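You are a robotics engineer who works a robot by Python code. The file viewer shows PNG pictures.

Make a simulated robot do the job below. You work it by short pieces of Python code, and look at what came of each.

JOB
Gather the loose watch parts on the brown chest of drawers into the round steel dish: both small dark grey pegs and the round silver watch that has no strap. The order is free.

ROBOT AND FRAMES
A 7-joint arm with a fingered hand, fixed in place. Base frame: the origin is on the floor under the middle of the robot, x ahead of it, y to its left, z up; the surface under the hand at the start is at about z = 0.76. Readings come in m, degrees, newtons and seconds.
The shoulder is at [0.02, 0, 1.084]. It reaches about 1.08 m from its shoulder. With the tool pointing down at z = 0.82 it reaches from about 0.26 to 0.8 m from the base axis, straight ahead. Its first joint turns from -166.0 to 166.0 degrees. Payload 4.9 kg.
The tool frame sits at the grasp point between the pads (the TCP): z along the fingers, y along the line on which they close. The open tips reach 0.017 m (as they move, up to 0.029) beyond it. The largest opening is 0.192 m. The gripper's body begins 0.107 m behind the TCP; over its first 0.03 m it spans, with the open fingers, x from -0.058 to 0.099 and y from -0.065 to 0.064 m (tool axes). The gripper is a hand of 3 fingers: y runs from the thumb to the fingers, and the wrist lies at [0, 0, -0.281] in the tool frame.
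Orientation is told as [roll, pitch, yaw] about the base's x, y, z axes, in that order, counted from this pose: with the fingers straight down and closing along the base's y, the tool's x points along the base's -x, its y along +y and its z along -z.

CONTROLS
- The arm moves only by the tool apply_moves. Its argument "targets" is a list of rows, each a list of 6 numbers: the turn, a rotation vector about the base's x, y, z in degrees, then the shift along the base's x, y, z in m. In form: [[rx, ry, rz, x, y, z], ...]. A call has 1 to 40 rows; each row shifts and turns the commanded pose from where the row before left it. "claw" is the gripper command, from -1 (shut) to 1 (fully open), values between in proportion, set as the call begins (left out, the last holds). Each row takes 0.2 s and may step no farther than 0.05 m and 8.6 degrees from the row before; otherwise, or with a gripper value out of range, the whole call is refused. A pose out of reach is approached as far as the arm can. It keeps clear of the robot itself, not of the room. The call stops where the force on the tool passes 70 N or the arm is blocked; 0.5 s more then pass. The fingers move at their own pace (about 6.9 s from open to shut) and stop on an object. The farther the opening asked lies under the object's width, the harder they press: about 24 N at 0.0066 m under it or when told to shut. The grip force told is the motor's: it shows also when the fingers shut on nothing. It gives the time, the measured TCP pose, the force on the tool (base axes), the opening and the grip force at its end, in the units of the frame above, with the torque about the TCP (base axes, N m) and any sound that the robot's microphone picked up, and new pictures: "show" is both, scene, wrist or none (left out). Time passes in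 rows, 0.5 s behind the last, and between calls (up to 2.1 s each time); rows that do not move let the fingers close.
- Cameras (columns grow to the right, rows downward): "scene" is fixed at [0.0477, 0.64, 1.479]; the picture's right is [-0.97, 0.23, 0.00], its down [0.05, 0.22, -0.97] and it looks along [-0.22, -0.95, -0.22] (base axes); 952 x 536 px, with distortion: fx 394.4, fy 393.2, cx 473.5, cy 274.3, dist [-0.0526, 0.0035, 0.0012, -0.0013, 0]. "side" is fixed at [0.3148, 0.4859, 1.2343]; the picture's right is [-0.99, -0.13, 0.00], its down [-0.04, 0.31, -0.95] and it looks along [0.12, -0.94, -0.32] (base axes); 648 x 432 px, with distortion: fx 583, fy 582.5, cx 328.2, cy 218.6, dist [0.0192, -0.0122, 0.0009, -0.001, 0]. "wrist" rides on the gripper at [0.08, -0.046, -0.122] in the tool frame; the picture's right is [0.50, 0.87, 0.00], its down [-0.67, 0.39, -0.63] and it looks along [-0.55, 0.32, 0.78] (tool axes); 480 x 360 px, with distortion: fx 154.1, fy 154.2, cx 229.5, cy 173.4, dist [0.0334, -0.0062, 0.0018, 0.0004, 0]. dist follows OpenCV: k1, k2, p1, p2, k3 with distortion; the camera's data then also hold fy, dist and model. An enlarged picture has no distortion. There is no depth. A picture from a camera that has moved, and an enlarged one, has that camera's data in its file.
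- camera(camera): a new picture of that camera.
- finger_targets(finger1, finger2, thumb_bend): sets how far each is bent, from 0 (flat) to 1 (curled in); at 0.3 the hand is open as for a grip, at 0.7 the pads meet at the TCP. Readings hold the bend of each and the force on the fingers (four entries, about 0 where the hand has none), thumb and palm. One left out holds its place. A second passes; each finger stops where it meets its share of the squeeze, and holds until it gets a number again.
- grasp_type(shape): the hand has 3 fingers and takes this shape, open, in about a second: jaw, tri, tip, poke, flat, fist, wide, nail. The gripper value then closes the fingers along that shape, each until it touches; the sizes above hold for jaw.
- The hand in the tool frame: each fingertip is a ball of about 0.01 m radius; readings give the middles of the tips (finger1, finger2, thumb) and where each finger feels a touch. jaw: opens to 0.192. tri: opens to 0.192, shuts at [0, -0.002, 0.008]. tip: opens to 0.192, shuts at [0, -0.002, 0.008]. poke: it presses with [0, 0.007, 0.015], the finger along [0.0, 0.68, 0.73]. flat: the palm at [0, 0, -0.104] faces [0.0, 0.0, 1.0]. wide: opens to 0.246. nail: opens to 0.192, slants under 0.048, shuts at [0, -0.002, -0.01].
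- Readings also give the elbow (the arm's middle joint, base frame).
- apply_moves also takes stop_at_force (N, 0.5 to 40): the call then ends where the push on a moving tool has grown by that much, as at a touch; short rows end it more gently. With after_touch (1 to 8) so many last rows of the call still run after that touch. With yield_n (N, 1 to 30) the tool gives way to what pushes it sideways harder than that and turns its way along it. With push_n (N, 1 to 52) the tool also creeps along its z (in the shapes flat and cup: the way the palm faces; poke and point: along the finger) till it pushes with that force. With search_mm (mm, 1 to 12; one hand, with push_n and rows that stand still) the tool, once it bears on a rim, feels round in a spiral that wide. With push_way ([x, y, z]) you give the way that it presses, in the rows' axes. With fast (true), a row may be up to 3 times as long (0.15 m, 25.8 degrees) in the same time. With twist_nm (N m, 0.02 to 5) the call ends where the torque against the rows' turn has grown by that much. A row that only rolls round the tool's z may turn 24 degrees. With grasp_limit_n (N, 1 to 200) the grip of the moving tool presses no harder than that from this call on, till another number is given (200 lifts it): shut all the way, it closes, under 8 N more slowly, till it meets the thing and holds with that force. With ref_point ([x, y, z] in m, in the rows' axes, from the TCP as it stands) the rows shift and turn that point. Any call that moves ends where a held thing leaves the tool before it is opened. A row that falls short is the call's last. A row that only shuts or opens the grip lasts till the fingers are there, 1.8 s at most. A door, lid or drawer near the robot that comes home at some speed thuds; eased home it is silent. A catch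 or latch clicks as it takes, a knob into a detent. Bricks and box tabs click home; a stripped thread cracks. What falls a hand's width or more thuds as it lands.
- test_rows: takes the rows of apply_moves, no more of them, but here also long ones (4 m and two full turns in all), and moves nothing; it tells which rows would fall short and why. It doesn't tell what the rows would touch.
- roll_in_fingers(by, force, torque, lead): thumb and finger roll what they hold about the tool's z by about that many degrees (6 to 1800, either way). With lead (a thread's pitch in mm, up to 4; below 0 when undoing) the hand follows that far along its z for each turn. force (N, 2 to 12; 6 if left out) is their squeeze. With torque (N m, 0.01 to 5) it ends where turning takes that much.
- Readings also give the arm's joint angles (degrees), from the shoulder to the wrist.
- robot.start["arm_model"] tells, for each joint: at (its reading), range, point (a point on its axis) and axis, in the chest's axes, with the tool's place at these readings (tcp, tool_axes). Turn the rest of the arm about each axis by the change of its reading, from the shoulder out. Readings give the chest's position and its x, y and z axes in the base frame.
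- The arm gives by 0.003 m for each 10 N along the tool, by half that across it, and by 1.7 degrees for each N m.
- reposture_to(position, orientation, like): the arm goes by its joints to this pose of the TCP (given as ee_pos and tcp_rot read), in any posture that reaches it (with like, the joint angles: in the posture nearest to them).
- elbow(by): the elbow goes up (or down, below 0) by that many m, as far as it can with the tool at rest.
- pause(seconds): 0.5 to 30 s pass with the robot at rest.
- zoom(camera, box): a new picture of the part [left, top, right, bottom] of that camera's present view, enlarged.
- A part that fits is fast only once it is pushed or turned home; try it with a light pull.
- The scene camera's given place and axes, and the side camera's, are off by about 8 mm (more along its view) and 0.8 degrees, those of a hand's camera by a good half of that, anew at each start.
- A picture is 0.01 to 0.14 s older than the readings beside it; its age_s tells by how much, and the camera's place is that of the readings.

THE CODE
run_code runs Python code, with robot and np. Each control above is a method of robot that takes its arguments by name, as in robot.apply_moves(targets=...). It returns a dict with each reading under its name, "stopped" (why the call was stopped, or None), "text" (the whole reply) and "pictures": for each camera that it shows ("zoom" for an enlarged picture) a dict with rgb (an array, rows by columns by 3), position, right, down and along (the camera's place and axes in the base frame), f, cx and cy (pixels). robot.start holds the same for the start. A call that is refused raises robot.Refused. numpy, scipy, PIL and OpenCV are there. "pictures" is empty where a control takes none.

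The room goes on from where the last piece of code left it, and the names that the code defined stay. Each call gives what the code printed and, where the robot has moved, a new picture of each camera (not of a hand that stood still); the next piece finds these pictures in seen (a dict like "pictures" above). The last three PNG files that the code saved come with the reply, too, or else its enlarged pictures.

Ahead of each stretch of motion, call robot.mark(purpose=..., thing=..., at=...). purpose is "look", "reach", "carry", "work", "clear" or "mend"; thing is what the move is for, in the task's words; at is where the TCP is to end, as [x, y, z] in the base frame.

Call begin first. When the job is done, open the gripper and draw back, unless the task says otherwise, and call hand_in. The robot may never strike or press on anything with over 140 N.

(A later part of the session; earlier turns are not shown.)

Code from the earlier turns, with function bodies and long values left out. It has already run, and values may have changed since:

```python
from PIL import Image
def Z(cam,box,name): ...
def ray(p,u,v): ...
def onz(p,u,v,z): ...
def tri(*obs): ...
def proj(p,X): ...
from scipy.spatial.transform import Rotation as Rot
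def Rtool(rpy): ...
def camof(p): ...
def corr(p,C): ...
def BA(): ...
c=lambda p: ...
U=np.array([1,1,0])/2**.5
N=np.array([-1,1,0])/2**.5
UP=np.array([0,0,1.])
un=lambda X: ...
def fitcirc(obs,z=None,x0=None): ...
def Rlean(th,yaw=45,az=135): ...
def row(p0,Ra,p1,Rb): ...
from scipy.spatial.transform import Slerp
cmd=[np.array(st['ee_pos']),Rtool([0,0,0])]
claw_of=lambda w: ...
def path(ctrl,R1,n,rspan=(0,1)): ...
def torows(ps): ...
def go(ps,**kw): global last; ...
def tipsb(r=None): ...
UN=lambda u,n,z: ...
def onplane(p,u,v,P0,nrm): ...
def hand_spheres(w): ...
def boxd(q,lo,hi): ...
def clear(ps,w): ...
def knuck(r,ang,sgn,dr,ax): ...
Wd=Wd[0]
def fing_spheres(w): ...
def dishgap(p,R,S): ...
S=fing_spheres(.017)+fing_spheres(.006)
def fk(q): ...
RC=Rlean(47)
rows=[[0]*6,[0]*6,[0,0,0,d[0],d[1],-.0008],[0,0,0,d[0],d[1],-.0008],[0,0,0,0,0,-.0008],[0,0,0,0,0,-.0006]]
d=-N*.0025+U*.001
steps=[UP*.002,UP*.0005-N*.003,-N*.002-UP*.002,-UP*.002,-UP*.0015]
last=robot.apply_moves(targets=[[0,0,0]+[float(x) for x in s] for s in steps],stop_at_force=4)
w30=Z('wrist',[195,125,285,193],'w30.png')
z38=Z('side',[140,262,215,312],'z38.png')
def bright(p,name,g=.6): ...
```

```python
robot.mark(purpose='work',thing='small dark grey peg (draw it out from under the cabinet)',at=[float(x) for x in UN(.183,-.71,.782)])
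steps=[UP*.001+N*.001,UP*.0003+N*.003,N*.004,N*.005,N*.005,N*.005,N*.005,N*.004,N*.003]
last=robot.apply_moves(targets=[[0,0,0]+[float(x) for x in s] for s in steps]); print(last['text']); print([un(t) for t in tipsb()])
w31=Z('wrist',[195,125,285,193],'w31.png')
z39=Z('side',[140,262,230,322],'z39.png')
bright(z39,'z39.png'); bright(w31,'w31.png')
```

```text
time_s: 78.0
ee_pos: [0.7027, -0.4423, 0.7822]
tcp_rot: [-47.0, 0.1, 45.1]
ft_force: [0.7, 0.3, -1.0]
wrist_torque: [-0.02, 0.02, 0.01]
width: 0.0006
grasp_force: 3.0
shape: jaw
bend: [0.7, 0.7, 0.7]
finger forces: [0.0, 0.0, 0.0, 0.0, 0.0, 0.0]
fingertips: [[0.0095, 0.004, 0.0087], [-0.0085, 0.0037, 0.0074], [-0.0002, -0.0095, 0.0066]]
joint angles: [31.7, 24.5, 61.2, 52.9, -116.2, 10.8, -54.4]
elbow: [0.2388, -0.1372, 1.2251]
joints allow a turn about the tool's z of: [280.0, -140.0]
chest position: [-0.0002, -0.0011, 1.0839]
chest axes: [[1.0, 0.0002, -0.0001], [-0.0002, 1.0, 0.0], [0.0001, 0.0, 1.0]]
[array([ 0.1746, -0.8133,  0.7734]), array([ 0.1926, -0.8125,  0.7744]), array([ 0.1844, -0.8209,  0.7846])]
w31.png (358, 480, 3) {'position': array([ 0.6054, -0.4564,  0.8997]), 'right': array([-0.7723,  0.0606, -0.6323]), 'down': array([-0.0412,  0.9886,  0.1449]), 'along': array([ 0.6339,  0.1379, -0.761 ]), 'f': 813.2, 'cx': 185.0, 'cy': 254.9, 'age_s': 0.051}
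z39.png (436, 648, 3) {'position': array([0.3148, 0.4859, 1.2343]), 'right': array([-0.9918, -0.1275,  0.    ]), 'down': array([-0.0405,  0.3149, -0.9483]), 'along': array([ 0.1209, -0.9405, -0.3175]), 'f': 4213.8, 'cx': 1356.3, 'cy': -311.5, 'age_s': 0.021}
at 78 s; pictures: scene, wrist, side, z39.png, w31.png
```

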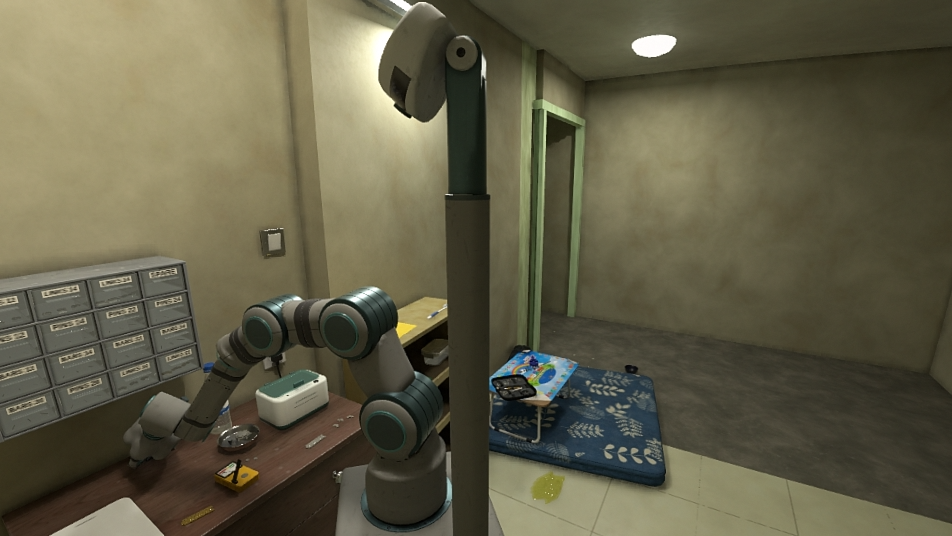

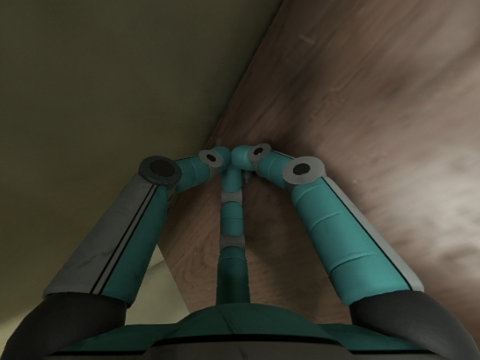

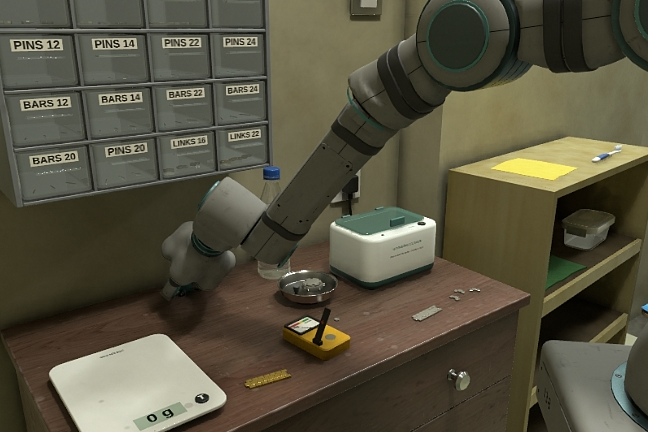

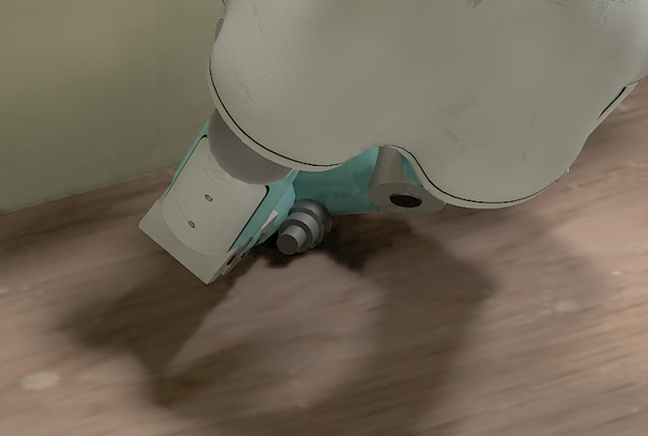

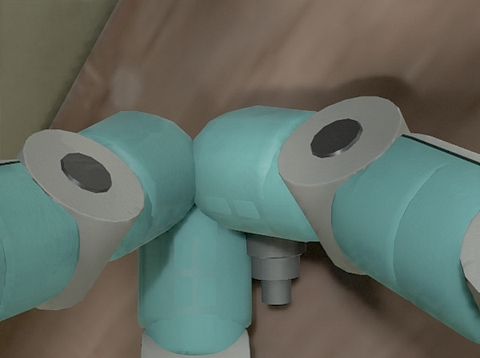

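```python
steps=[N*.002-UP*.0006,N*.004-UP*.0007,N*.005-UP*.0006]+[N*.0055]*15+[N*.004,N*.003,N*.002,N*.001]
rows=[[0,0,0]+[float(x) for x in s] for s in steps]
t=robot.test_rows(targets=rows)['text']; print(t); assert t.startswith('every')
last=robot.apply_moves(targets=rows,stop_at_force=6); print(last['text']); print([un(t) for t in tipsb()])
w32=Z('wrist',[195,135,315,225],'w32.png')
z40=Z('side',[150,262,270,342],'z40.png')
bright(z40,'z40.png'); bright(w32,'w32.png')
```

```text
every row is in reach
fingertips at the last pose, as now bent (base frame): [[0.625, -0.378, 0.771], [0.637, -0.366, 0.771], [0.638, -0.378, 0.782]]
time_s: 83.3
ee_pos: [0.6289, -0.3687, 0.779]
tcp_rot: [-47.0, 0.1, 45.1]
ft_force: [-0.3, 0.2, -0.2]
wrist_torque: [0.0, 0.03, -0.01]
width: 0.0002
grasp_force: 3.1
shape: jaw
bend: [0.7, 0.7, 0.7]
finger forces: [0.0, 0.0, 0.0, 0.1, 0.0, 0.0]
fingertips: [[0.0095, 0.004, 0.0087], [-0.0085, 0.0037, 0.0074], [-0.0004, -0.0094, 0.0079]]
joint angles: [30.4, -0.8, 83.8, 59.3, -127.7, 13.5, -41.6]
elbow: [0.1774, -0.0911, 1.2472]
joints allow a turn about the tool's z of: [230.0, -150.0]
chest position: [-0.0002, -0.0011, 1.0839]
chest axes: [[1.0, 0.0002, -0.0001], [-0.0002, 1.0, 0.0], [0.0001, 0.0, 1.0]]
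[array([ 0.1745, -0.7091,  0.7702]), array([ 0.1925, -0.7083,  0.7712]), array([ 0.1844, -0.7176,  0.7805])]
w32.png (358, 480, 3) {'position': array([ 0.5322, -0.3851,  0.8981]), 'right': array([-0.7715,  0.0601, -0.6334]), 'down': array([-0.0409,  0.9888,  0.1436]), 'along': array([ 0.6349,  0.1367, -0.7604]), 'f': 616.9, 'cx': 139.4, 'cy': 153.2, 'age_s': 0.042}
z40.png (436, 648, 3) {'position': array([0.3148, 0.4859, 1.2343]), 'right': array([-0.9918, -0.1275,  0.    ]), 'down': array([-0.0405,  0.3149, -0.9483]), 'along': array([ 0.1209, -0.9405, -0.3175]), 'f': 3159.0, 'cx': 962.7, 'cy': -233.2, 'age_s': 0.046}
at 83 s; pictures: scene, wrist, side, z40.png, w32.png
```

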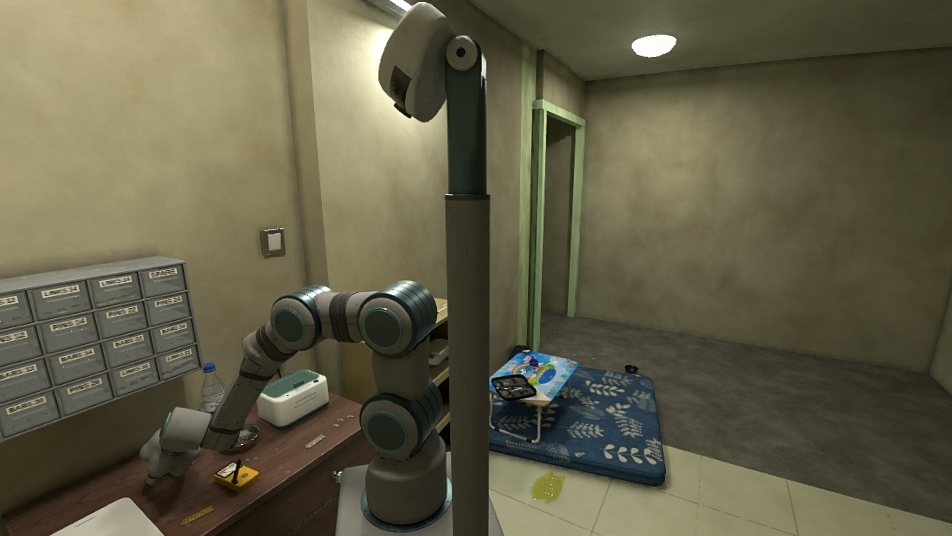

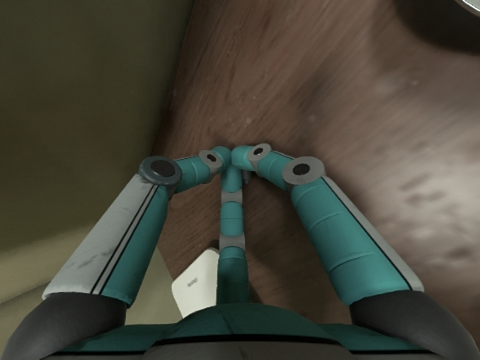

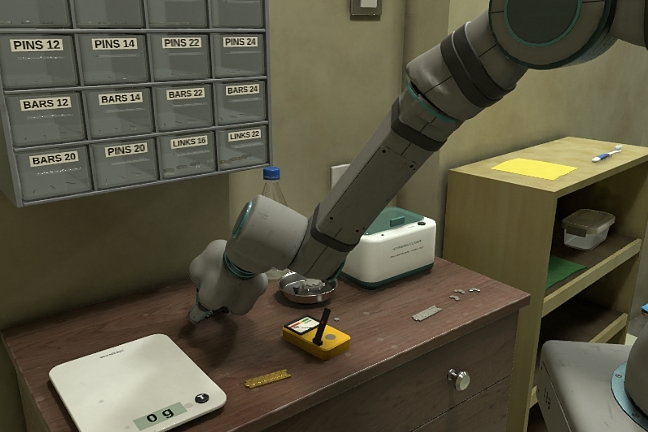

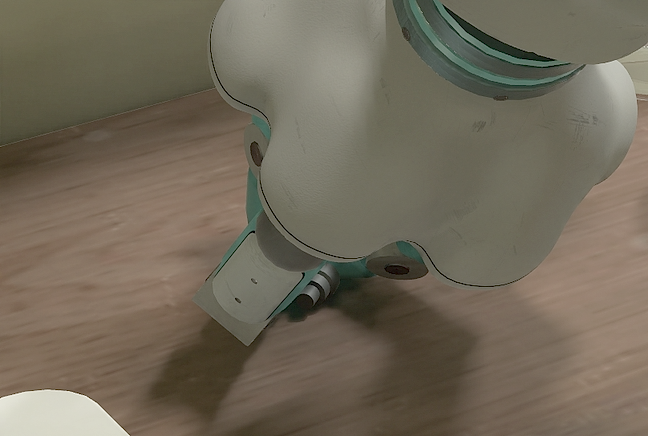

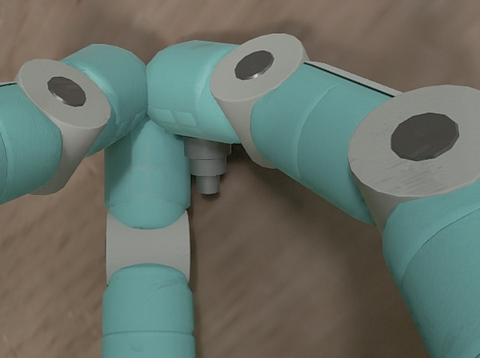

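```python
print(un(onz(c(w32),209,186,.7663)),un(onz(c(z40),303,306,.7663)))
cmd[:]=[np.array(last['ee_pos'])+[0,0,.001],RC]
RE=Rlean(12,5); hi=UN(.184,-.682,.833)
robot.mark(purpose='reach',thing='small dark grey peg (lying)',at=[float(x) for x in UN(.184,-.693,.762)])
ps=path([cmd[0]+UP*.025-N*.012,hi],RE,14,(.2,1))
print(clear(ps,.0))
t=robot.test_rows(targets=torows(ps))['text']; print(t); assert t.startswith('every')
r=go(ps)
w33=Z('wrist',[170,80,290,170],'w33.png')
z41=Z('side',[170,290,260,350],'z41.png')
```

```text
[ 0.1887 -0.6904  0.7663] [ 0.1925 -0.6868  0.7663]
{'table': (0.0061, 0), 'cab': (0.0155, 13), 'wall': (0.1254, 8), 'bottle': (0.1135, 13), 'cleaner': (0.1743, 0), 'tester': (0.0443, 0), 'lever': (0.0766, 0), 'scale': (0.0184, 0), 'dish': (0.0558, 0)}
every row is in reach
fingertips at the last pose, as now bent (base frame): [[0.605, -0.351, 0.823], [0.622, -0.349, 0.825], [0.615, -0.364, 0.827]]
time_s: 86.7
ee_pos: [0.6141, -0.3535, 0.8325]
tcp_rot: [-9.5, -7.5, 6.0]
ft_force: [-0.6, -0.6, 0.7]
wrist_torque: [0.01, -0.01, 0.0]
width: 0.0002
grasp_force: 2.7
shape: jaw
bend: [0.7, 0.7, 0.7]
finger forces: [0.0, 0.0, 0.1, 0.1, 0.0, 0.0]
fingertips: [[0.0095, 0.004, 0.0087], [-0.0085, 0.0037, 0.0074], [-0.0004, -0.0094, 0.0079]]
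joint angles: [23.2, 36.8, 9.5, 81.1, -7.1, 41.7, -113.7]
elbow: [0.2642, -0.1086, 1.326]
joints allow a turn about the tool's z of: [280.0, -60.0]
chest position: [-0.0002, -0.0011, 1.0839]
chest axes: [[1.0, 0.0002, -0.0001], [-0.0002, 1.0, 0.0], [0.0001, 0.0, 1.0]]
cmd [ 0.6124 -0.3521  0.833 ]
w33.png (358, 480, 3) {'position': array([ 0.5205, -0.3892,  0.9497]), 'right': array([-0.5639,  0.7997, -0.2065]), 'down': array([0.5389, 0.5457, 0.6418]), 'along': array([ 0.6259,  0.2506, -0.7386]), 'f': 619.1, 'cx': 238.0, 'cy': 372.0, 'age_s': 0.03}
z41.png (436, 648, 3) {'position': array([0.3148, 0.4859, 1.2343]), 'right': array([-0.9918, -0.1275,  0.    ]), 'down': array([-0.0405,  0.3149, -0.9483]), 'along': array([ 0.1209, -0.9405, -0.3175]), 'f': 4210.1, 'cx': 1139.4, 'cy': -513.1, 'age_s': 0.034}
at 87 s; pictures: scene, wrist, side, w33.png, z41.png
```

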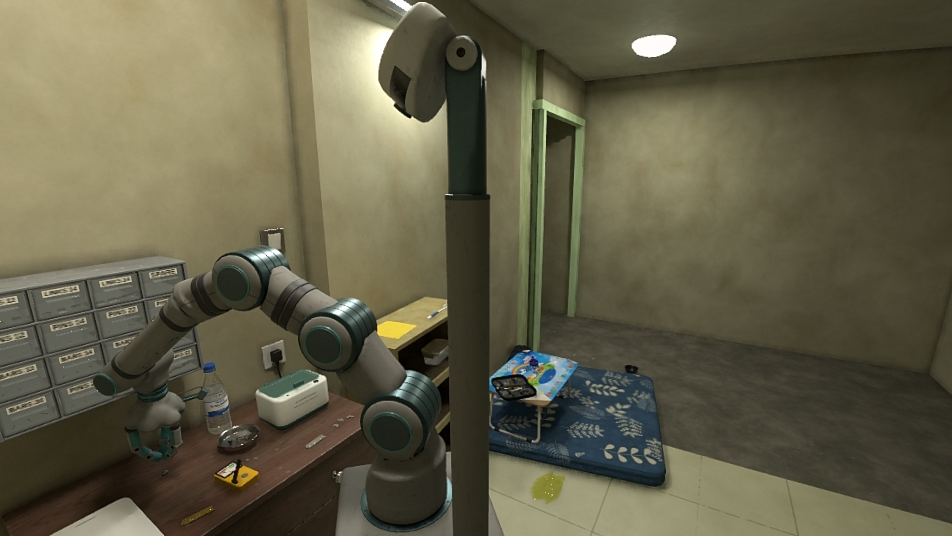

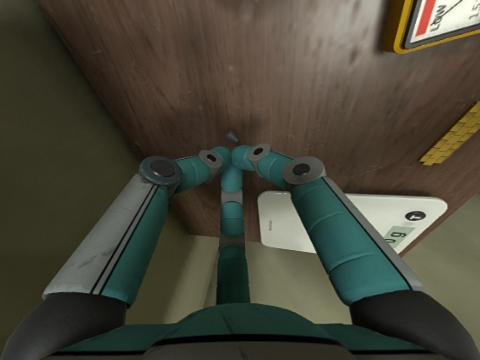

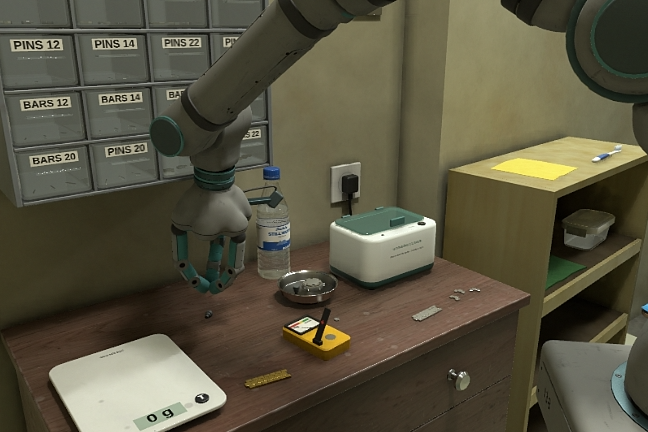

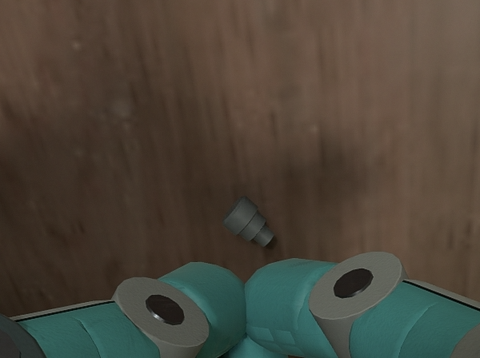

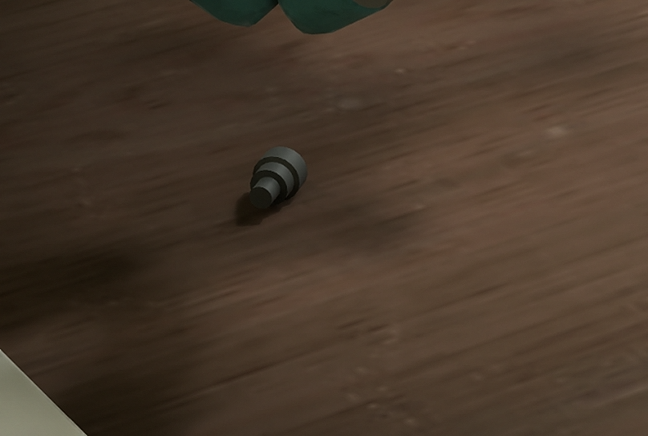

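```python
hw,tw=onz(c(w33),236,210,.7663),onz(c(w33),267,241,.7663)
hs,ts=onz(c(z41),284,170,.7663),onz(c(z41),260,198,.7663)
print(hw,tw,np.degrees(np.arctan2(*(tw-hw)[1::-1])),np.linalg.norm(tw-hw)); print(hs,ts,np.degrees(np.arctan2(*(ts-hs)[1::-1])),np.linalg.norm(ts-hs))
ax=(tw-hw)+(ts-hs); ax/=np.linalg.norm(ax); azB=np.degrees(np.arctan2(ax[1],ax[0]))
midB=(hw+tw+hs+ts)/4; ctr=midB-ax*.001
RE=Rlean(12,azB-90); GE=np.array([0,0,-.006]); gE=ctr-RE@GE; print(azB,un(ctr),gE,clear([(gE,RE)],.024))
assert abs(azB-95)<25
last=robot.grasp_type(shape='nail')
p0=cmd[0].copy(); R0_=cmd[1].copy(); preE=gE+UP*.022+N*.002; n=36; ps=[]
sl=Slerp([0,1],Rot.from_matrix([R0_,RE]))
for i in range(1,n+1):
    t=i/n; s=np.clip((t-.62)/.38,0,1); s=s*s*(3-2*s); q=min(t/.7,1); q=q*q*(3-2*q)
    p=p0+(preE-p0)*np.array([q,q,.22*q+.78*s]); ps.append((p,sl(q).as_matrix()))
print(clear(ps,.024))
r=go(ps,claw=claw_of(0.024),grasp_limit_n=10); print([un(t) for t in tipsb()])
w34=Z('wrist',[185,125,275,193],'w34.png')
z42=Z('side',[165,280,255,340],'z42.png')
```

```text
[ 0.6205 -0.3678  0.7663] [ 0.6226 -0.3537  0.7663] 81.49742136179233 0.014249754591028901
[ 0.6218 -0.3673  0.7663] [ 0.6229 -0.3531  0.7663] 85.52479484688348 0.0142541434436871
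83.51141828700196 [ 0.1841 -0.6953  0.7663] [ 0.6227 -0.3623  0.7604] {'table': (-0.0036, 0), 'cab': (0.0221, 0), 'wall': (0.1157, 0), 'bottle': (0.0931, 0), 'cleaner': (0.1664, 0), 'tester': (0.0493, 0), 'lever': (0.1091, 0), 'scale': (0.0319, 0), 'dish': (0.0721, 0)}
{'table': (0.0184, 35), 'cab': (0.0143, 15), 'wall': (0.1177, 23), 'bottle': (0.094, 24), 'cleaner': (0.1683, 35), 'tester': (0.0552, 35), 'lever': (0.1024, 0), 'scale': (0.0373, 35), 'dish': (0.0814, 35)}
time_s: 97.8
ee_pos: [0.6235, -0.3611, 0.782]
tcp_rot: [-7.6, -9.2, -5.6]
ft_force: [-0.3, -0.6, 0.6]
wrist_torque: [0.03, 0.01, -0.04]
width: 0.023
grasp_force: 0.0
shape: nail
bend: [0.71, 0.71, 0.58]
finger forces: [0.1, 0.0, 0.0, 0.0, 0.1, 0.0]
fingertips: [[0.0195, 0.0106, -0.01], [-0.0184, 0.0104, -0.0103], [0.0002, -0.0221, -0.0091]]
joint angles: [23.7, 42.5, 10.8, 77.1, -7.0, 38.7, -102.4]
elbow: [0.2884, -0.1189, 1.2922]
joints allow a turn about the tool's z of: [270.0, -70.0]
chest position: [-0.0002, -0.0011, 1.0839]
chest axes: [[1.0, 0.0002, -0.0001], [-0.0002, 1.0, 0.0], [0.0001, 0.0, 1.0]]
cmd [ 0.6213 -0.3609  0.7824]
[array([ 0.1816, -0.6728,  0.7873]), array([ 0.2052, -0.7018,  0.7937]), array([ 0.1682, -0.7077,  0.7938])]
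w34.png (358, 480, 3) {'position': array([ 0.5195, -0.3802,  0.8959]), 'right': array([-0.3885,  0.9011, -0.1926]), 'down': array([0.6132, 0.4088, 0.6759]), 'along': array([ 0.6879,  0.1444, -0.7114]), 'f': 813.2, 'cx': 237.6, 'cy': 254.9, 'age_s': 0.042}
z42.png (436, 648, 3) {'position': array([0.3148, 0.4859, 1.2343]), 'right': array([-0.9918, -0.1275,  0.    ]), 'down': array([-0.0405,  0.3149, -0.9483]), 'along': array([ 0.1209, -0.9405, -0.3175]), 'f': 4210.1, 'cx': 1175.2, 'cy': -441.1, 'age_s': 0.046}
at 98 s; pictures: scene, wrist, side, w34.png, z42.png
```

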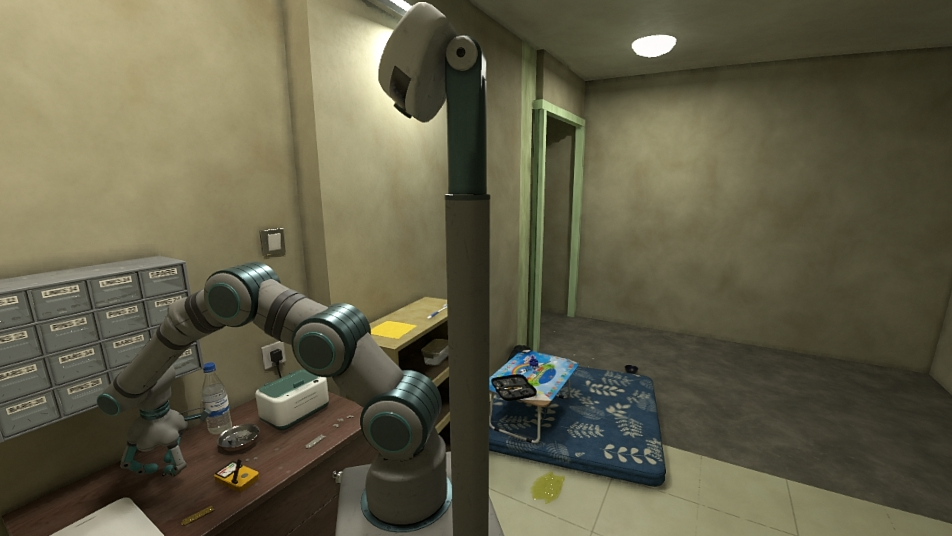

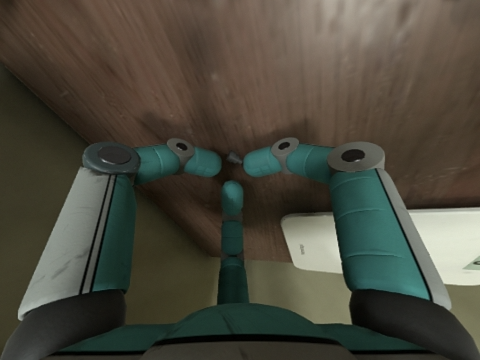

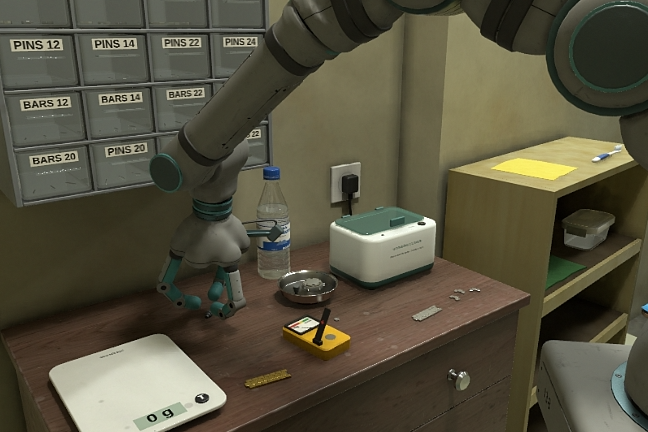

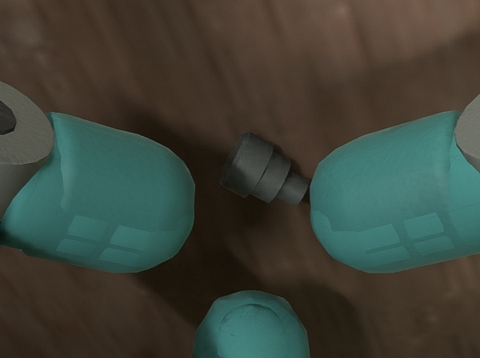

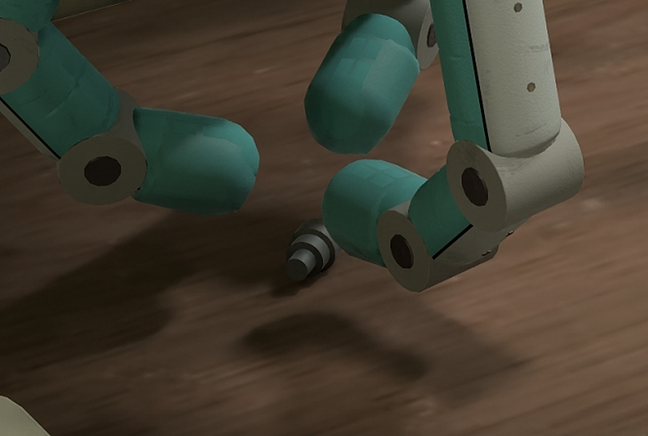

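```python
hw,tw=onz(c(w34),233,158,.7663),onz(c(w34),303,193,.7663); print(hw,tw)
ctr=((hw+tw)/2+midB)/2-ax*.001; gE=ctr-RE@GE; pm=np.array(last['ee_pos'])
d=gE-(.7*pm+.3*cmd[0]); print(gE,d)
steps=[np.array([d[0]/2,d[1]/2,-.004]),np.array([d[0]/2,d[1]/2,-.005]),-UP*.004,-UP*.002,-UP*.0015,-UP*.001,-UP*.0008,-UP*.0007]
last=robot.apply_moves(targets=[[0,0,0]+[float(x) for x in s] for s in steps],stop_at_force=2.5); print(last['text']); print(tipsb())
w35=Z('wrist',[190,140,270,200],'w35.png')
z43=Z('side',[175,288,250,338],'z43.png')
s15=Z('scene',[130,450,200,490],'s15.png')
```

```text
[ 0.6212 -0.3663  0.7663] [ 0.6216 -0.3508  0.7663]
[ 0.6224 -0.3614  0.7604] [-0.0004 -0.0003 -0.0217]
time_s: 100.2
ee_pos: [0.6226, -0.3617, 0.7631]
tcp_rot: [-7.6, -9.2, -5.6]
ft_force: [-0.4, -0.2, 0.1]
wrist_torque: [0.02, 0.01, 0.02]
width: 0.0233
grasp_force: 0.0
shape: nail
bend: [0.71, 0.71, 0.58]
finger forces: [1.1, 0.1, 0.1, 0.0, 0.1, 0.0]
fingertips: [[0.0195, 0.0106, -0.01], [-0.0184, 0.0104, -0.0103], [0.0002, -0.0221, -0.0091]]
touch: [[0.0439, 0.0248, -0.0059], -, -]
joint angles: [23.7, 43.9, 11.4, 76.5, -7.2, 37.3, -102.2]
elbow: [0.2914, -0.1172, 1.284]
joints allow a turn about the tool's z of: [270.0, -70.0]
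chest position: [-0.0002, -0.0011, 1.0839]
chest axes: [[1.0, 0.0002, -0.0001], [-0.0002, 1.0, 0.0], [0.0001, 0.0, 1.0]]
stopped in row 8: the force on the tool changed by as much as was asked; the commanded pose now lies on the row's line, as far along as the tool got
[[ 0.6032 -0.3479  0.7684]
 [ 0.6404 -0.3517  0.7748]
 [ 0.6185 -0.3821  0.7749]]
w35.png (358, 480, 3) {'position': array([ 0.5194, -0.3816,  0.8773]), 'right': array([-0.3895,  0.9009, -0.1914]), 'down': array([0.6149, 0.4091, 0.6742]), 'along': array([ 0.6857,  0.1449, -0.7133]), 'f': 922.0, 'cx': 237.0, 'cy': 199.4, 'age_s': 0.051}
z43.png (436, 648, 3) {'position': array([0.3148, 0.4859, 1.2343]), 'right': array([-0.9918, -0.1275,  0.    ]), 'down': array([-0.0405,  0.3149, -0.9483]), 'along': array([ 0.1209, -0.9405, -0.3175]), 'f': 5050.2, 'cx': 1324.1, 'cy': -598.6, 'age_s': 0.022}
s15.png (537, 952, 3) {'position': array([0.0477, 0.64  , 1.479 ]), 'right': array([-0.9742,  0.2255,  0.    ]), 'down': array([ 0.0503,  0.2172, -0.9748]), 'along': array([-0.2199, -0.9497, -0.223 ]), 'f': 4606.1, 'cx': 4241.0, 'cy': -2125.0, 'age_s': 0.05}
at 100 s; pictures: scene, wrist, side, w35.png, z43.png, s15.png
```

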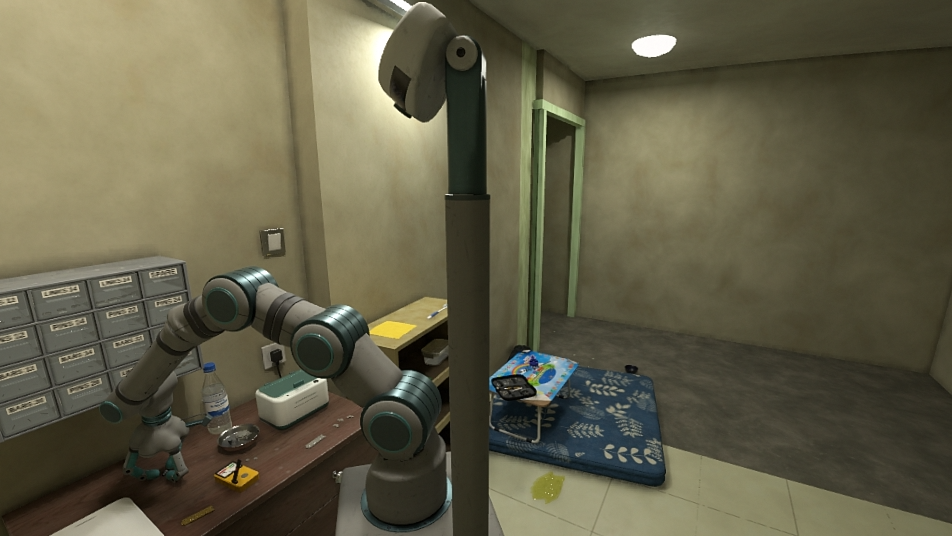

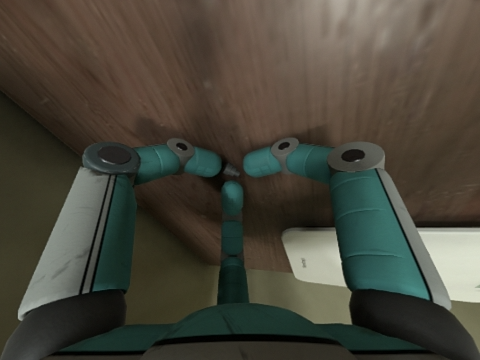

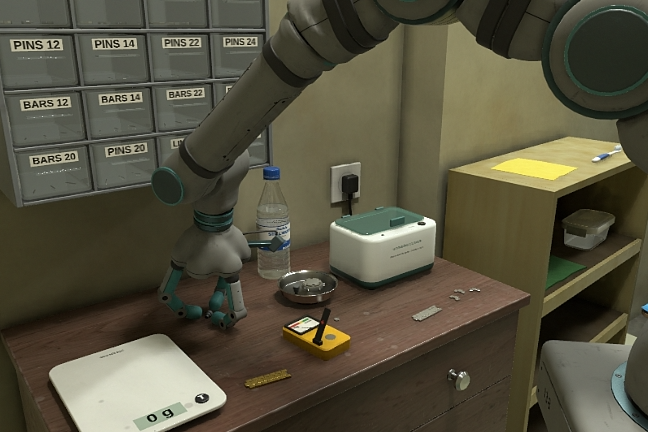

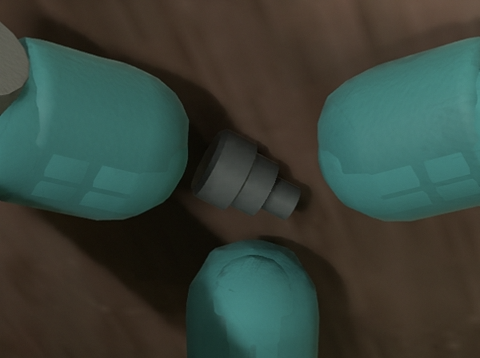

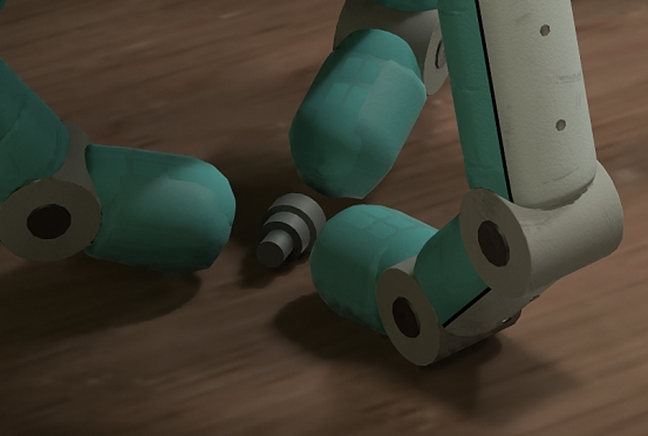

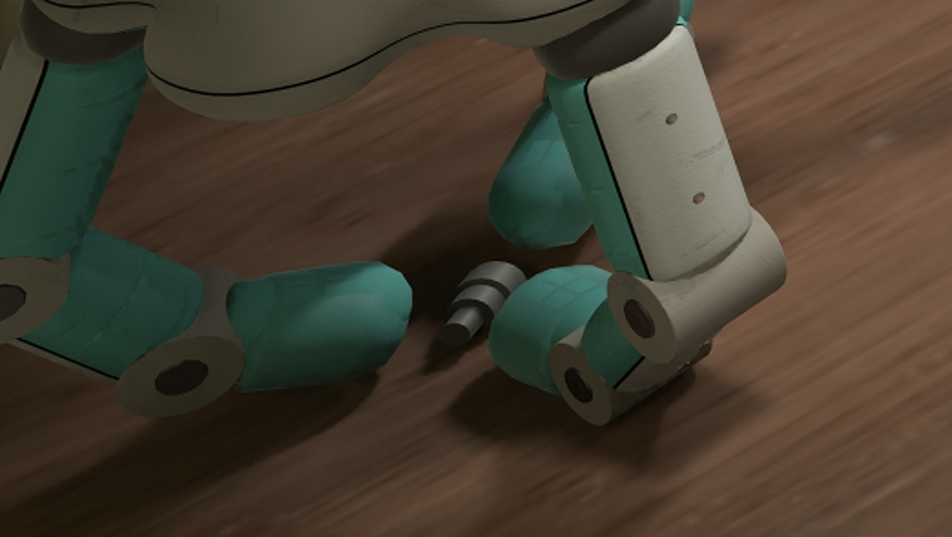

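```python
last=robot.apply_moves(targets=[[0]*6,[0,0,0,0,0,-.0005],[0,0,0,0,0,-.0005]][1:]+[[0]*6]*3,claw=-1,grasp_limit_n=4); print(last['text']); print(tipsb())
w35=Z('wrist',[190,140,270,200],'w35.png')
z43=Z('side',[175,288,250,338],'z43.png')
s15=Z('scene',[130,450,200,490],'s15.png')
```

```text
time_s: 102.1
ee_pos: [0.6224, -0.3617, 0.7634]
tcp_rot: [-7.6, -9.4, -5.7]
ft_force: [0.2, -0.5, 3.5]
mean force: [1.28, -0.18, 2.86]
wrist_torque: [0.0, 0.01, 0.01]
width: 0.0057
grasp_force: 3.5
shape: nail
bend: [0.74, 0.73, 0.62]
finger forces: [2.8, 5.7, 0.0, 0.0, 6.1, 0.1]
fingertips: [[0.011, 0.0056, -0.01], [-0.0132, 0.0076, -0.0093], [-0.0002, -0.013, -0.0102]]
touch: [[0.0037, 0.004, -0.0002], [-0.0068, 0.0046, -0.0023], [-0.0014, -0.0074, -0.0071]]
joint angles: [23.7, 43.7, 11.5, 76.7, -7.3, 37.1, -102.1]
elbow: [0.289, -0.12, 1.2837]
joints allow a turn about the tool's z of: [270.0, -70.0]
chest position: [-0.0002, -0.0011, 1.0839]
chest axes: [[1.0, 0.0002, 0.0], [-0.0002, 1.0, 0.0], [0.0, 0.0, 1.0]]
[[ 0.6108 -0.3536  0.7707]
 [ 0.6349 -0.3541  0.7737]
 [ 0.6195 -0.373   0.7751]]
w35.png (358, 480, 3) {'position': array([ 0.5189, -0.3814,  0.8774]), 'right': array([-0.3888,  0.9008, -0.1931]), 'down': array([0.6135, 0.4095, 0.6752]), 'along': array([ 0.6874,  0.1441, -0.7119]), 'f': 922.0, 'cx': 237.0, 'cy': 199.4, 'age_s': 0.031}
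z43.png (436, 648, 3) {'position': array([0.3148, 0.4859, 1.2343]), 'right': array([-0.9918, -0.1275,  0.    ]), 'down': array([-0.0405,  0.3149, -0.9483]), 'along': array([ 0.1209, -0.9405, -0.3175]), 'f': 5050.2, 'cx': 1324.1, 'cy': -598.6, 'age_s': 0.035}
s15.png (537, 952, 3) {'position': array([0.0477, 0.64  , 1.479 ]), 'right': array([-0.9742,  0.2255,  0.    ]), 'down': array([ 0.0503,  0.2172, -0.9748]), 'along': array([-0.2199, -0.9497, -0.223 ]), 'f': 4606.1, 'cx': 4241.0, 'cy': -2125.0, 'age_s': 0.03}
at 102 s; pictures: scene, wrist, side, w35.png, z43.png, s15.png
```

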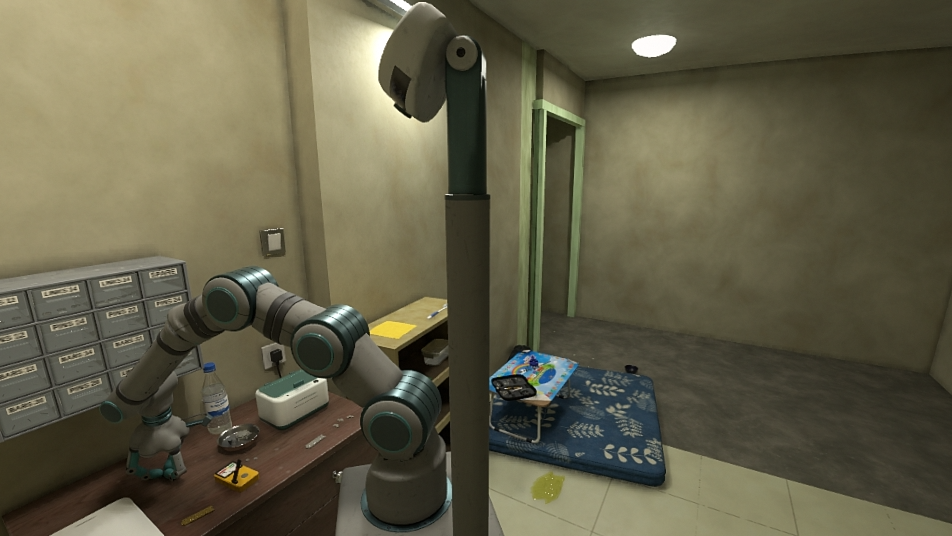

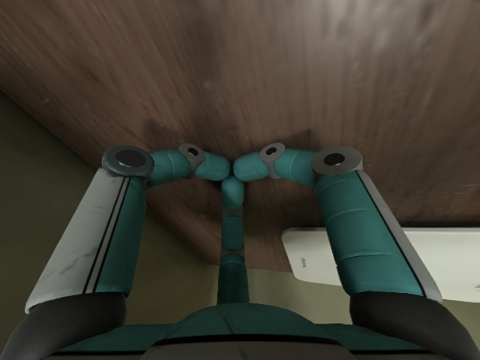

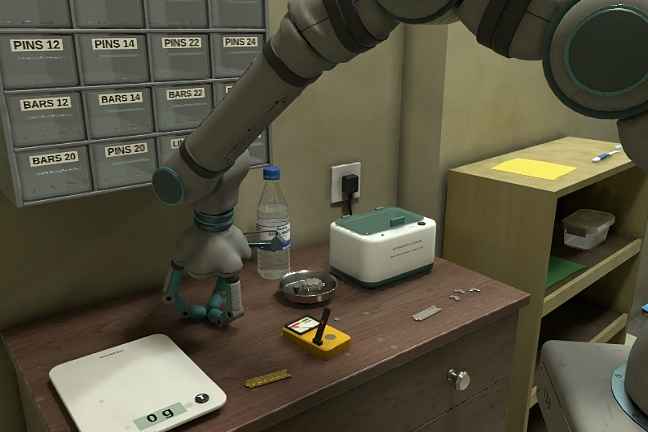

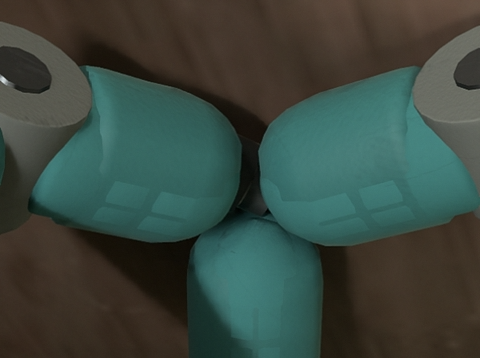

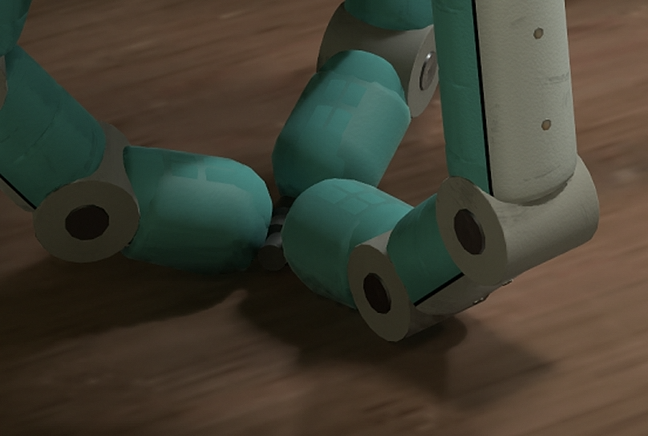

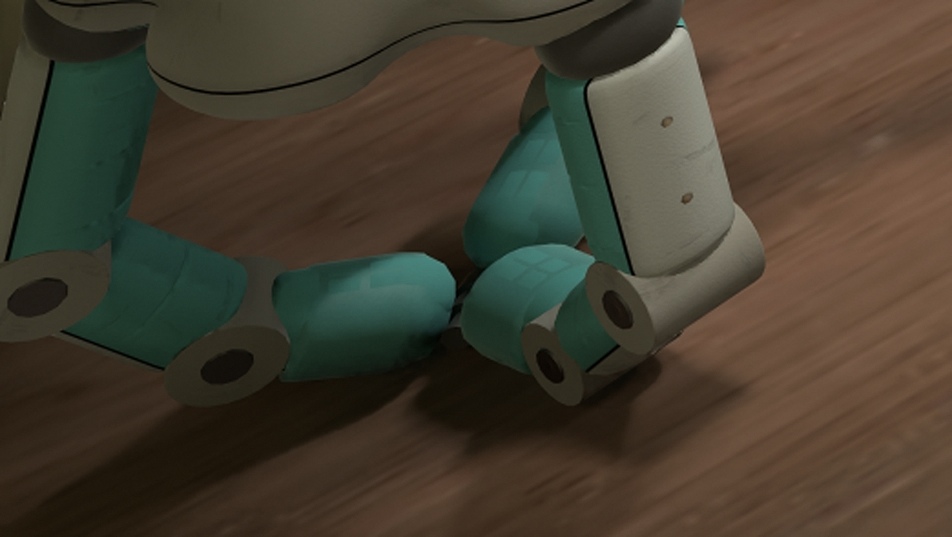

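```python
robot.mark(purpose='carry',thing='small dark grey peg (second)',at=[float(x) for x in UN(.018,-.631,.789)])
steps=[UP*.003,UP*.005+N*.001,UP*.007+N*.002,UP*.007+N*.002,UP*.004+N*.001]
last=robot.apply_moves(targets=[[0,0,0]+[float(x) for x in s] for s in steps]); print(last['text'])
z44=Z('side',[175,280,250,330],'z44.png')
w36=Z('wrist',[190,140,270,200],'w36.png')
PAd=UN(.0286,-.658,.79)
def dishgap2(p,R,S):
    g=dishgap(p,R,S)
    for s,rr in S:
        X=p+R@s; g=min(g,np.hypot(max(np.linalg.norm(X[:2]-PAd[:2])-.007,0),max(X[2]-.791,0))-rr,np.hypot(max(np.linalg.norm(X[:2]-Wd[:2])-.017,0),max(X[2]-.788,0))-rr)
    return g
res=[]
for u,n in ((.018,-.631),(.022,-.634),(.016,-.684)):
  for yaw in (-10,10,25):
    for th,az in ((0,0),(3,135),(5,200),(5,260),(8,135)):
        R=Rlean(th,yaw,az); z=.797
        while dishgap2(UN(u,n,z),R,S)>.002: z-=.001
        cl=clear([(UN(u,n,z),R)],.017); res.append((round(z+.001,4),u,n,yaw,th,az,cl['bottle'][0],cl['cab'][0],cl['cleaner'][0]))
for x in sorted(res)[:30]: print(x)
```

```text
time_s: 103.4
ee_pos: [0.6169, -0.3583, 0.7897]
tcp_rot: [-7.6, -9.4, -5.7]
ft_force: [-0.1, -0.2, -0.2]
wrist_torque: [0.02, 0.01, 0.0]
width: 0.0057
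grasp_force: 3.2
shape: nail
bend: [0.74, 0.73, 0.62]
finger forces: [2.5, 4.5, 0.0, 0.0, 3.7, 0.0]
fingertips: [[0.011, 0.0056, -0.01], [-0.0131, 0.0068, -0.0089], [-0.0002, -0.013, -0.0102]]
touch: [[0.0041, 0.0039, -0.0004], [-0.0056, 0.0052, -0.0004], [-0.0012, -0.0056, -0.0055]]
joint angles: [23.6, 40.7, 11.3, 78.5, -7.1, 38.5, -102.2]
elbow: [0.2787, -0.1138, 1.3011]
joints allow a turn about the tool's z of: [270.0, -70.0]
chest position: [-0.0002, -0.0011, 1.0839]
chest axes: [[1.0, 0.0002, -0.0001], [-0.0002, 1.0, 0.0], [0.0001, 0.0, 1.0]]
z44.png (436, 648, 3) {'position': array([0.3148, 0.4859, 1.2343]), 'right': array([-0.9918, -0.1275,  0.    ]), 'down': array([-0.0405,  0.3149, -0.9483]), 'along': array([ 0.1209, -0.9405, -0.3175]), 'f': 5050.2, 'cx': 1324.1, 'cy': -529.4, 'age_s': 0.036}
w36.png (358, 480, 3) {'position': array([ 0.5146, -0.3779,  0.9021]), 'right': array([-0.3889,  0.9004, -0.1949]), 'down': array([0.6128, 0.4109, 0.6751]), 'along': array([ 0.6879,  0.1431, -0.7116]), 'f': 922.0, 'cx': 237.0, 'cy': 199.4, 'age_s': 0.033}
(0.79, 0.016, -0.684, -10, 0, 0, 0.0173, -0.0062, 0.0274)
(0.79, 0.016, -0.684, -10, 5, 200, 0.021, 0.0114, 0.0157)
(0.79, 0.016, -0.684, -10, 5, 260, 0.0163, 0.0011, 0.0198)
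(0.79, 0.016, -0.684, 10, 0, 0, -0.0045, -0.0062, 0.0242)
(0.79, 0.016, -0.684, 25, 0, 0, -0.013, -0.0062, 0.0245)
(0.79, 0.018, -0.631, 10, 0, 0, 0.047, 0.0406, 0.0248)
(0.79, 0.018, -0.631, 25, 0, 0, 0.04, 0.0406, 0.0252)
(0.79, 0.018, -0.631, 25, 5, 260, 0.0373, 0.0358, 0.0152)
(0.79, 0.022, -0.634, -10, 0, 0, 0.0617, 0.0367, 0.0306)
(0.79, 0.022, -0.634, 10, 0, 0, 0.0436, 0.0367, 0.0264)
(0.791, 0.016, -0.684, -10, 3, 135, 0.0197, 0.0025, 0.0263)
(0.791, 0.016, -0.684, 10, 3, 135, -0.0018, 0.0025, 0.0246)
(0.791, 0.016, -0.684, 10, 5, 200, -0.0012, 0.0113, 0.0152)
(0.791, 0.016, -0.684, 10, 5, 260, -0.0055, 0.0011, 0.0167)
(0.791, 0.016, -0.684, 25, 3, 135, -0.0102, 0.0025, 0.0261)
(0.791, 0.016, -0.684, 25, 5, 200, -0.0113, 0.0113, 0.0163)
(0.791, 0.018, -0.631, -10, 0, 0, 0.0656, 0.0406, 0.0298)
(0.791, 0.018, -0.631, -10, 5, 260, 0.0643, 0.0358, 0.0215)
(0.791, 0.018, -0.631, 10, 3, 135, 0.0498, 0.0513, 0.0252)
(0.791, 0.018, -0.631, 10, 5, 260, 0.0451, 0.0358, 0.0171)
(0.791, 0.018, -0.631, 25, 3, 135, 0.0428, 0.0513, 0.0268)
(0.791, 0.018, -0.631, 25, 5, 200, 0.0417, 0.0534, 0.0167)
(0.791, 0.022, -0.634, -10, 5, 200, 0.0646, 0.0491, 0.0202)
(0.791, 0.022, -0.634, -10, 5, 260, 0.0603, 0.0311, 0.023)
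(0.791, 0.022, -0.634, 10, 3, 135, 0.0464, 0.0475, 0.0267)
(0.791, 0.022, -0.634, 10, 5, 200, 0.046, 0.0491, 0.0164)
(0.791, 0.022, -0.634, 10, 5, 260, 0.0415, 0.0311, 0.018)
(0.791, 0.022, -0.634, 25, 0, 0, 0.0373, 0.0367, 0.0277)
(0.791, 0.022, -0.634, 25, 3, 135, 0.0401, 0.0475, 0.0283)
(0.791, 0.022, -0.634, 25, 5, 200, 0.0389, 0.0491, 0.0176)
at 103 s; pictures: scene, wrist, side, z44.png, w36.png
```

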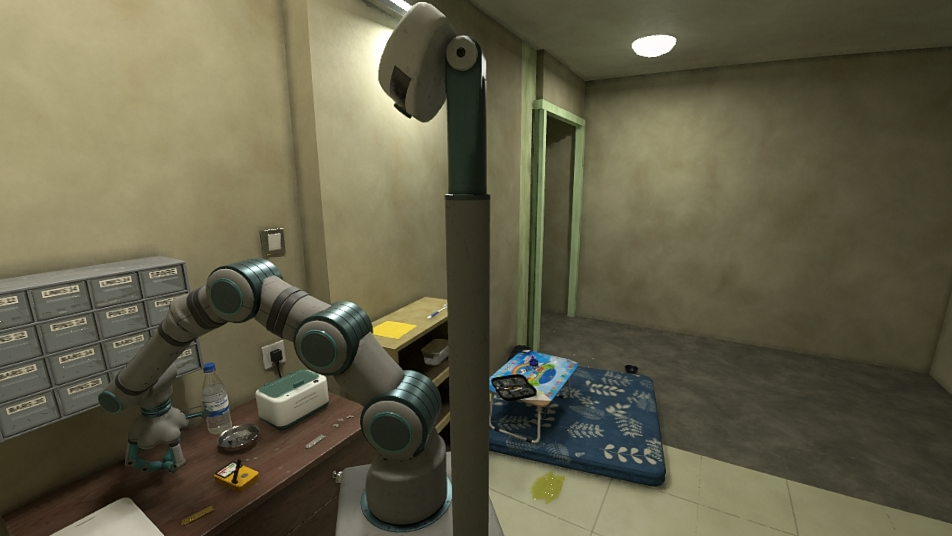

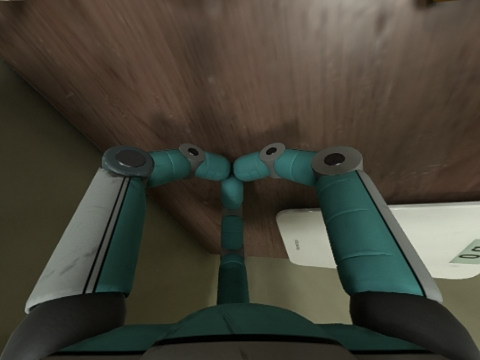

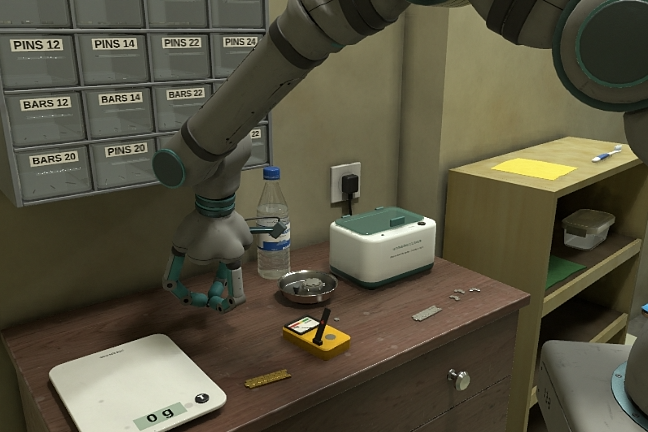

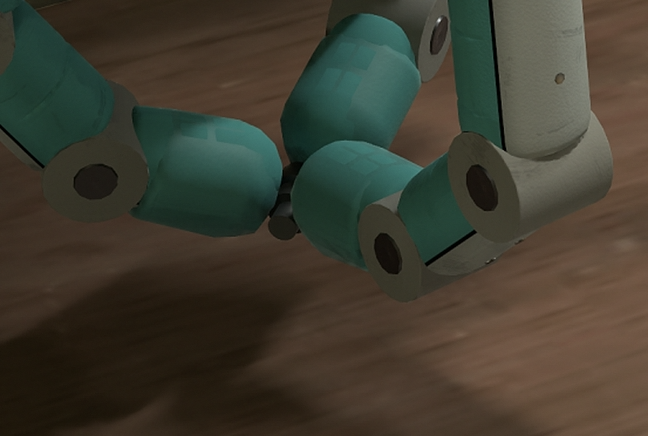

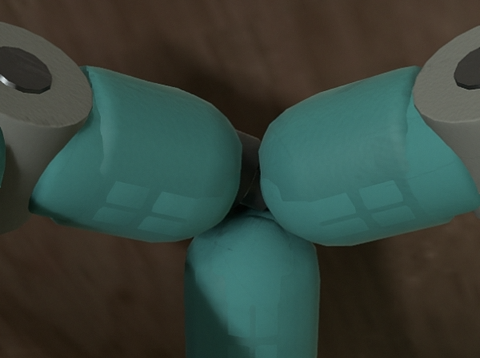

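```python
cmd[:]=[np.array(last['ee_pos'])+[.0005,.0003,-.0007],RE]
RF=Rlean(0,6); dB=UN(.019,-.633,.7915)
ps=path([UN(.17,-.66,.825),UN(.05,-.625,.835),dB+UP*.04,dB],RF,14,(.15,.9))
cl=clear(ps,.008); print(cl)
assert min(v[0] for k,v in cl.items() if k!='dish')>.015
t=robot.test_rows(targets=torows(ps))['text']; assert t.startswith('every')
r=go(ps); print(un(np.array(last['ee_pos'])))
z45=Z('side',[262,250,352,310],'z45.png')
w37=Z('wrist',[130,70,330,220],'w37.png')
```

```text
{'table': (0.0288, 0), 'cab': (0.0249, 0), 'wall': (0.1292, 0), 'bottle': (0.051, 12), 'cleaner': (0.0278, 13), 'tester': (0.0424, 13), 'lever': (0.0664, 7), 'scale': (0.0452, 0), 'dish': (0.0094, 13)}
time_s: 106.7
ee_pos: [0.4609, -0.4339, 0.7904]
tcp_rot: [-0.3, 0.0, 5.9]
ft_force: [-0.3, -0.5, 0.3]
wrist_torque: [0.02, -0.02, -0.02]
width: 0.0057
grasp_force: 3.0
shape: nail
bend: [0.74, 0.73, 0.62]
finger forces: [2.5, 4.5, 0.0, 0.0, 3.5, 0.0]
fingertips: [[0.011, 0.0056, -0.01], [-0.0131, 0.0068, -0.0089], [-0.0002, -0.013, -0.0102]]
touch: [[0.0037, 0.0049, -0.0008], [-0.0057, 0.0055, -0.0013], [-0.0008, -0.0061, -0.0048]]
joint angles: [38.1, 36.6, 12.0, 82.5, -0.3, 48.7, -133.8]
elbow: [0.2325, -0.1671, 1.3187]
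joints allow a turn about the tool's z of: [300.0, -30.0]
chest position: [-0.0002, -0.0011, 1.0839]
chest axes: [[1.0, 0.0002, -0.0001], [-0.0002, 1.0, 0.0], [0.0001, 0.0, 1.0]]
cmd [ 0.461  -0.4342  0.7915]
[ 0.0191 -0.6327  0.7904]
z45.png (436, 648, 3) {'position': array([0.3148, 0.4859, 1.2343]), 'right': array([-0.9918, -0.1275,  0.    ]), 'down': array([-0.0405,  0.3149, -0.9483]), 'along': array([ 0.1209, -0.9405, -0.3175]), 'f': 4202.5, 'cx': 476.5, 'cy': -224.7, 'age_s': 0.048}
w37.png (358, 480, 3) {'position': array([ 0.3854, -0.4871,  0.9136]), 'right': array([-0.5871,  0.8096, -0.0036]), 'down': array([0.6282, 0.4584, 0.6288]), 'along': array([ 0.5107,  0.3668, -0.7775]), 'f': 371.4, 'cx': 238.9, 'cy': 246.5, 'age_s': 0.044}
at 107 s; pictures: scene, wrist, side, z45.png, w37.png
```

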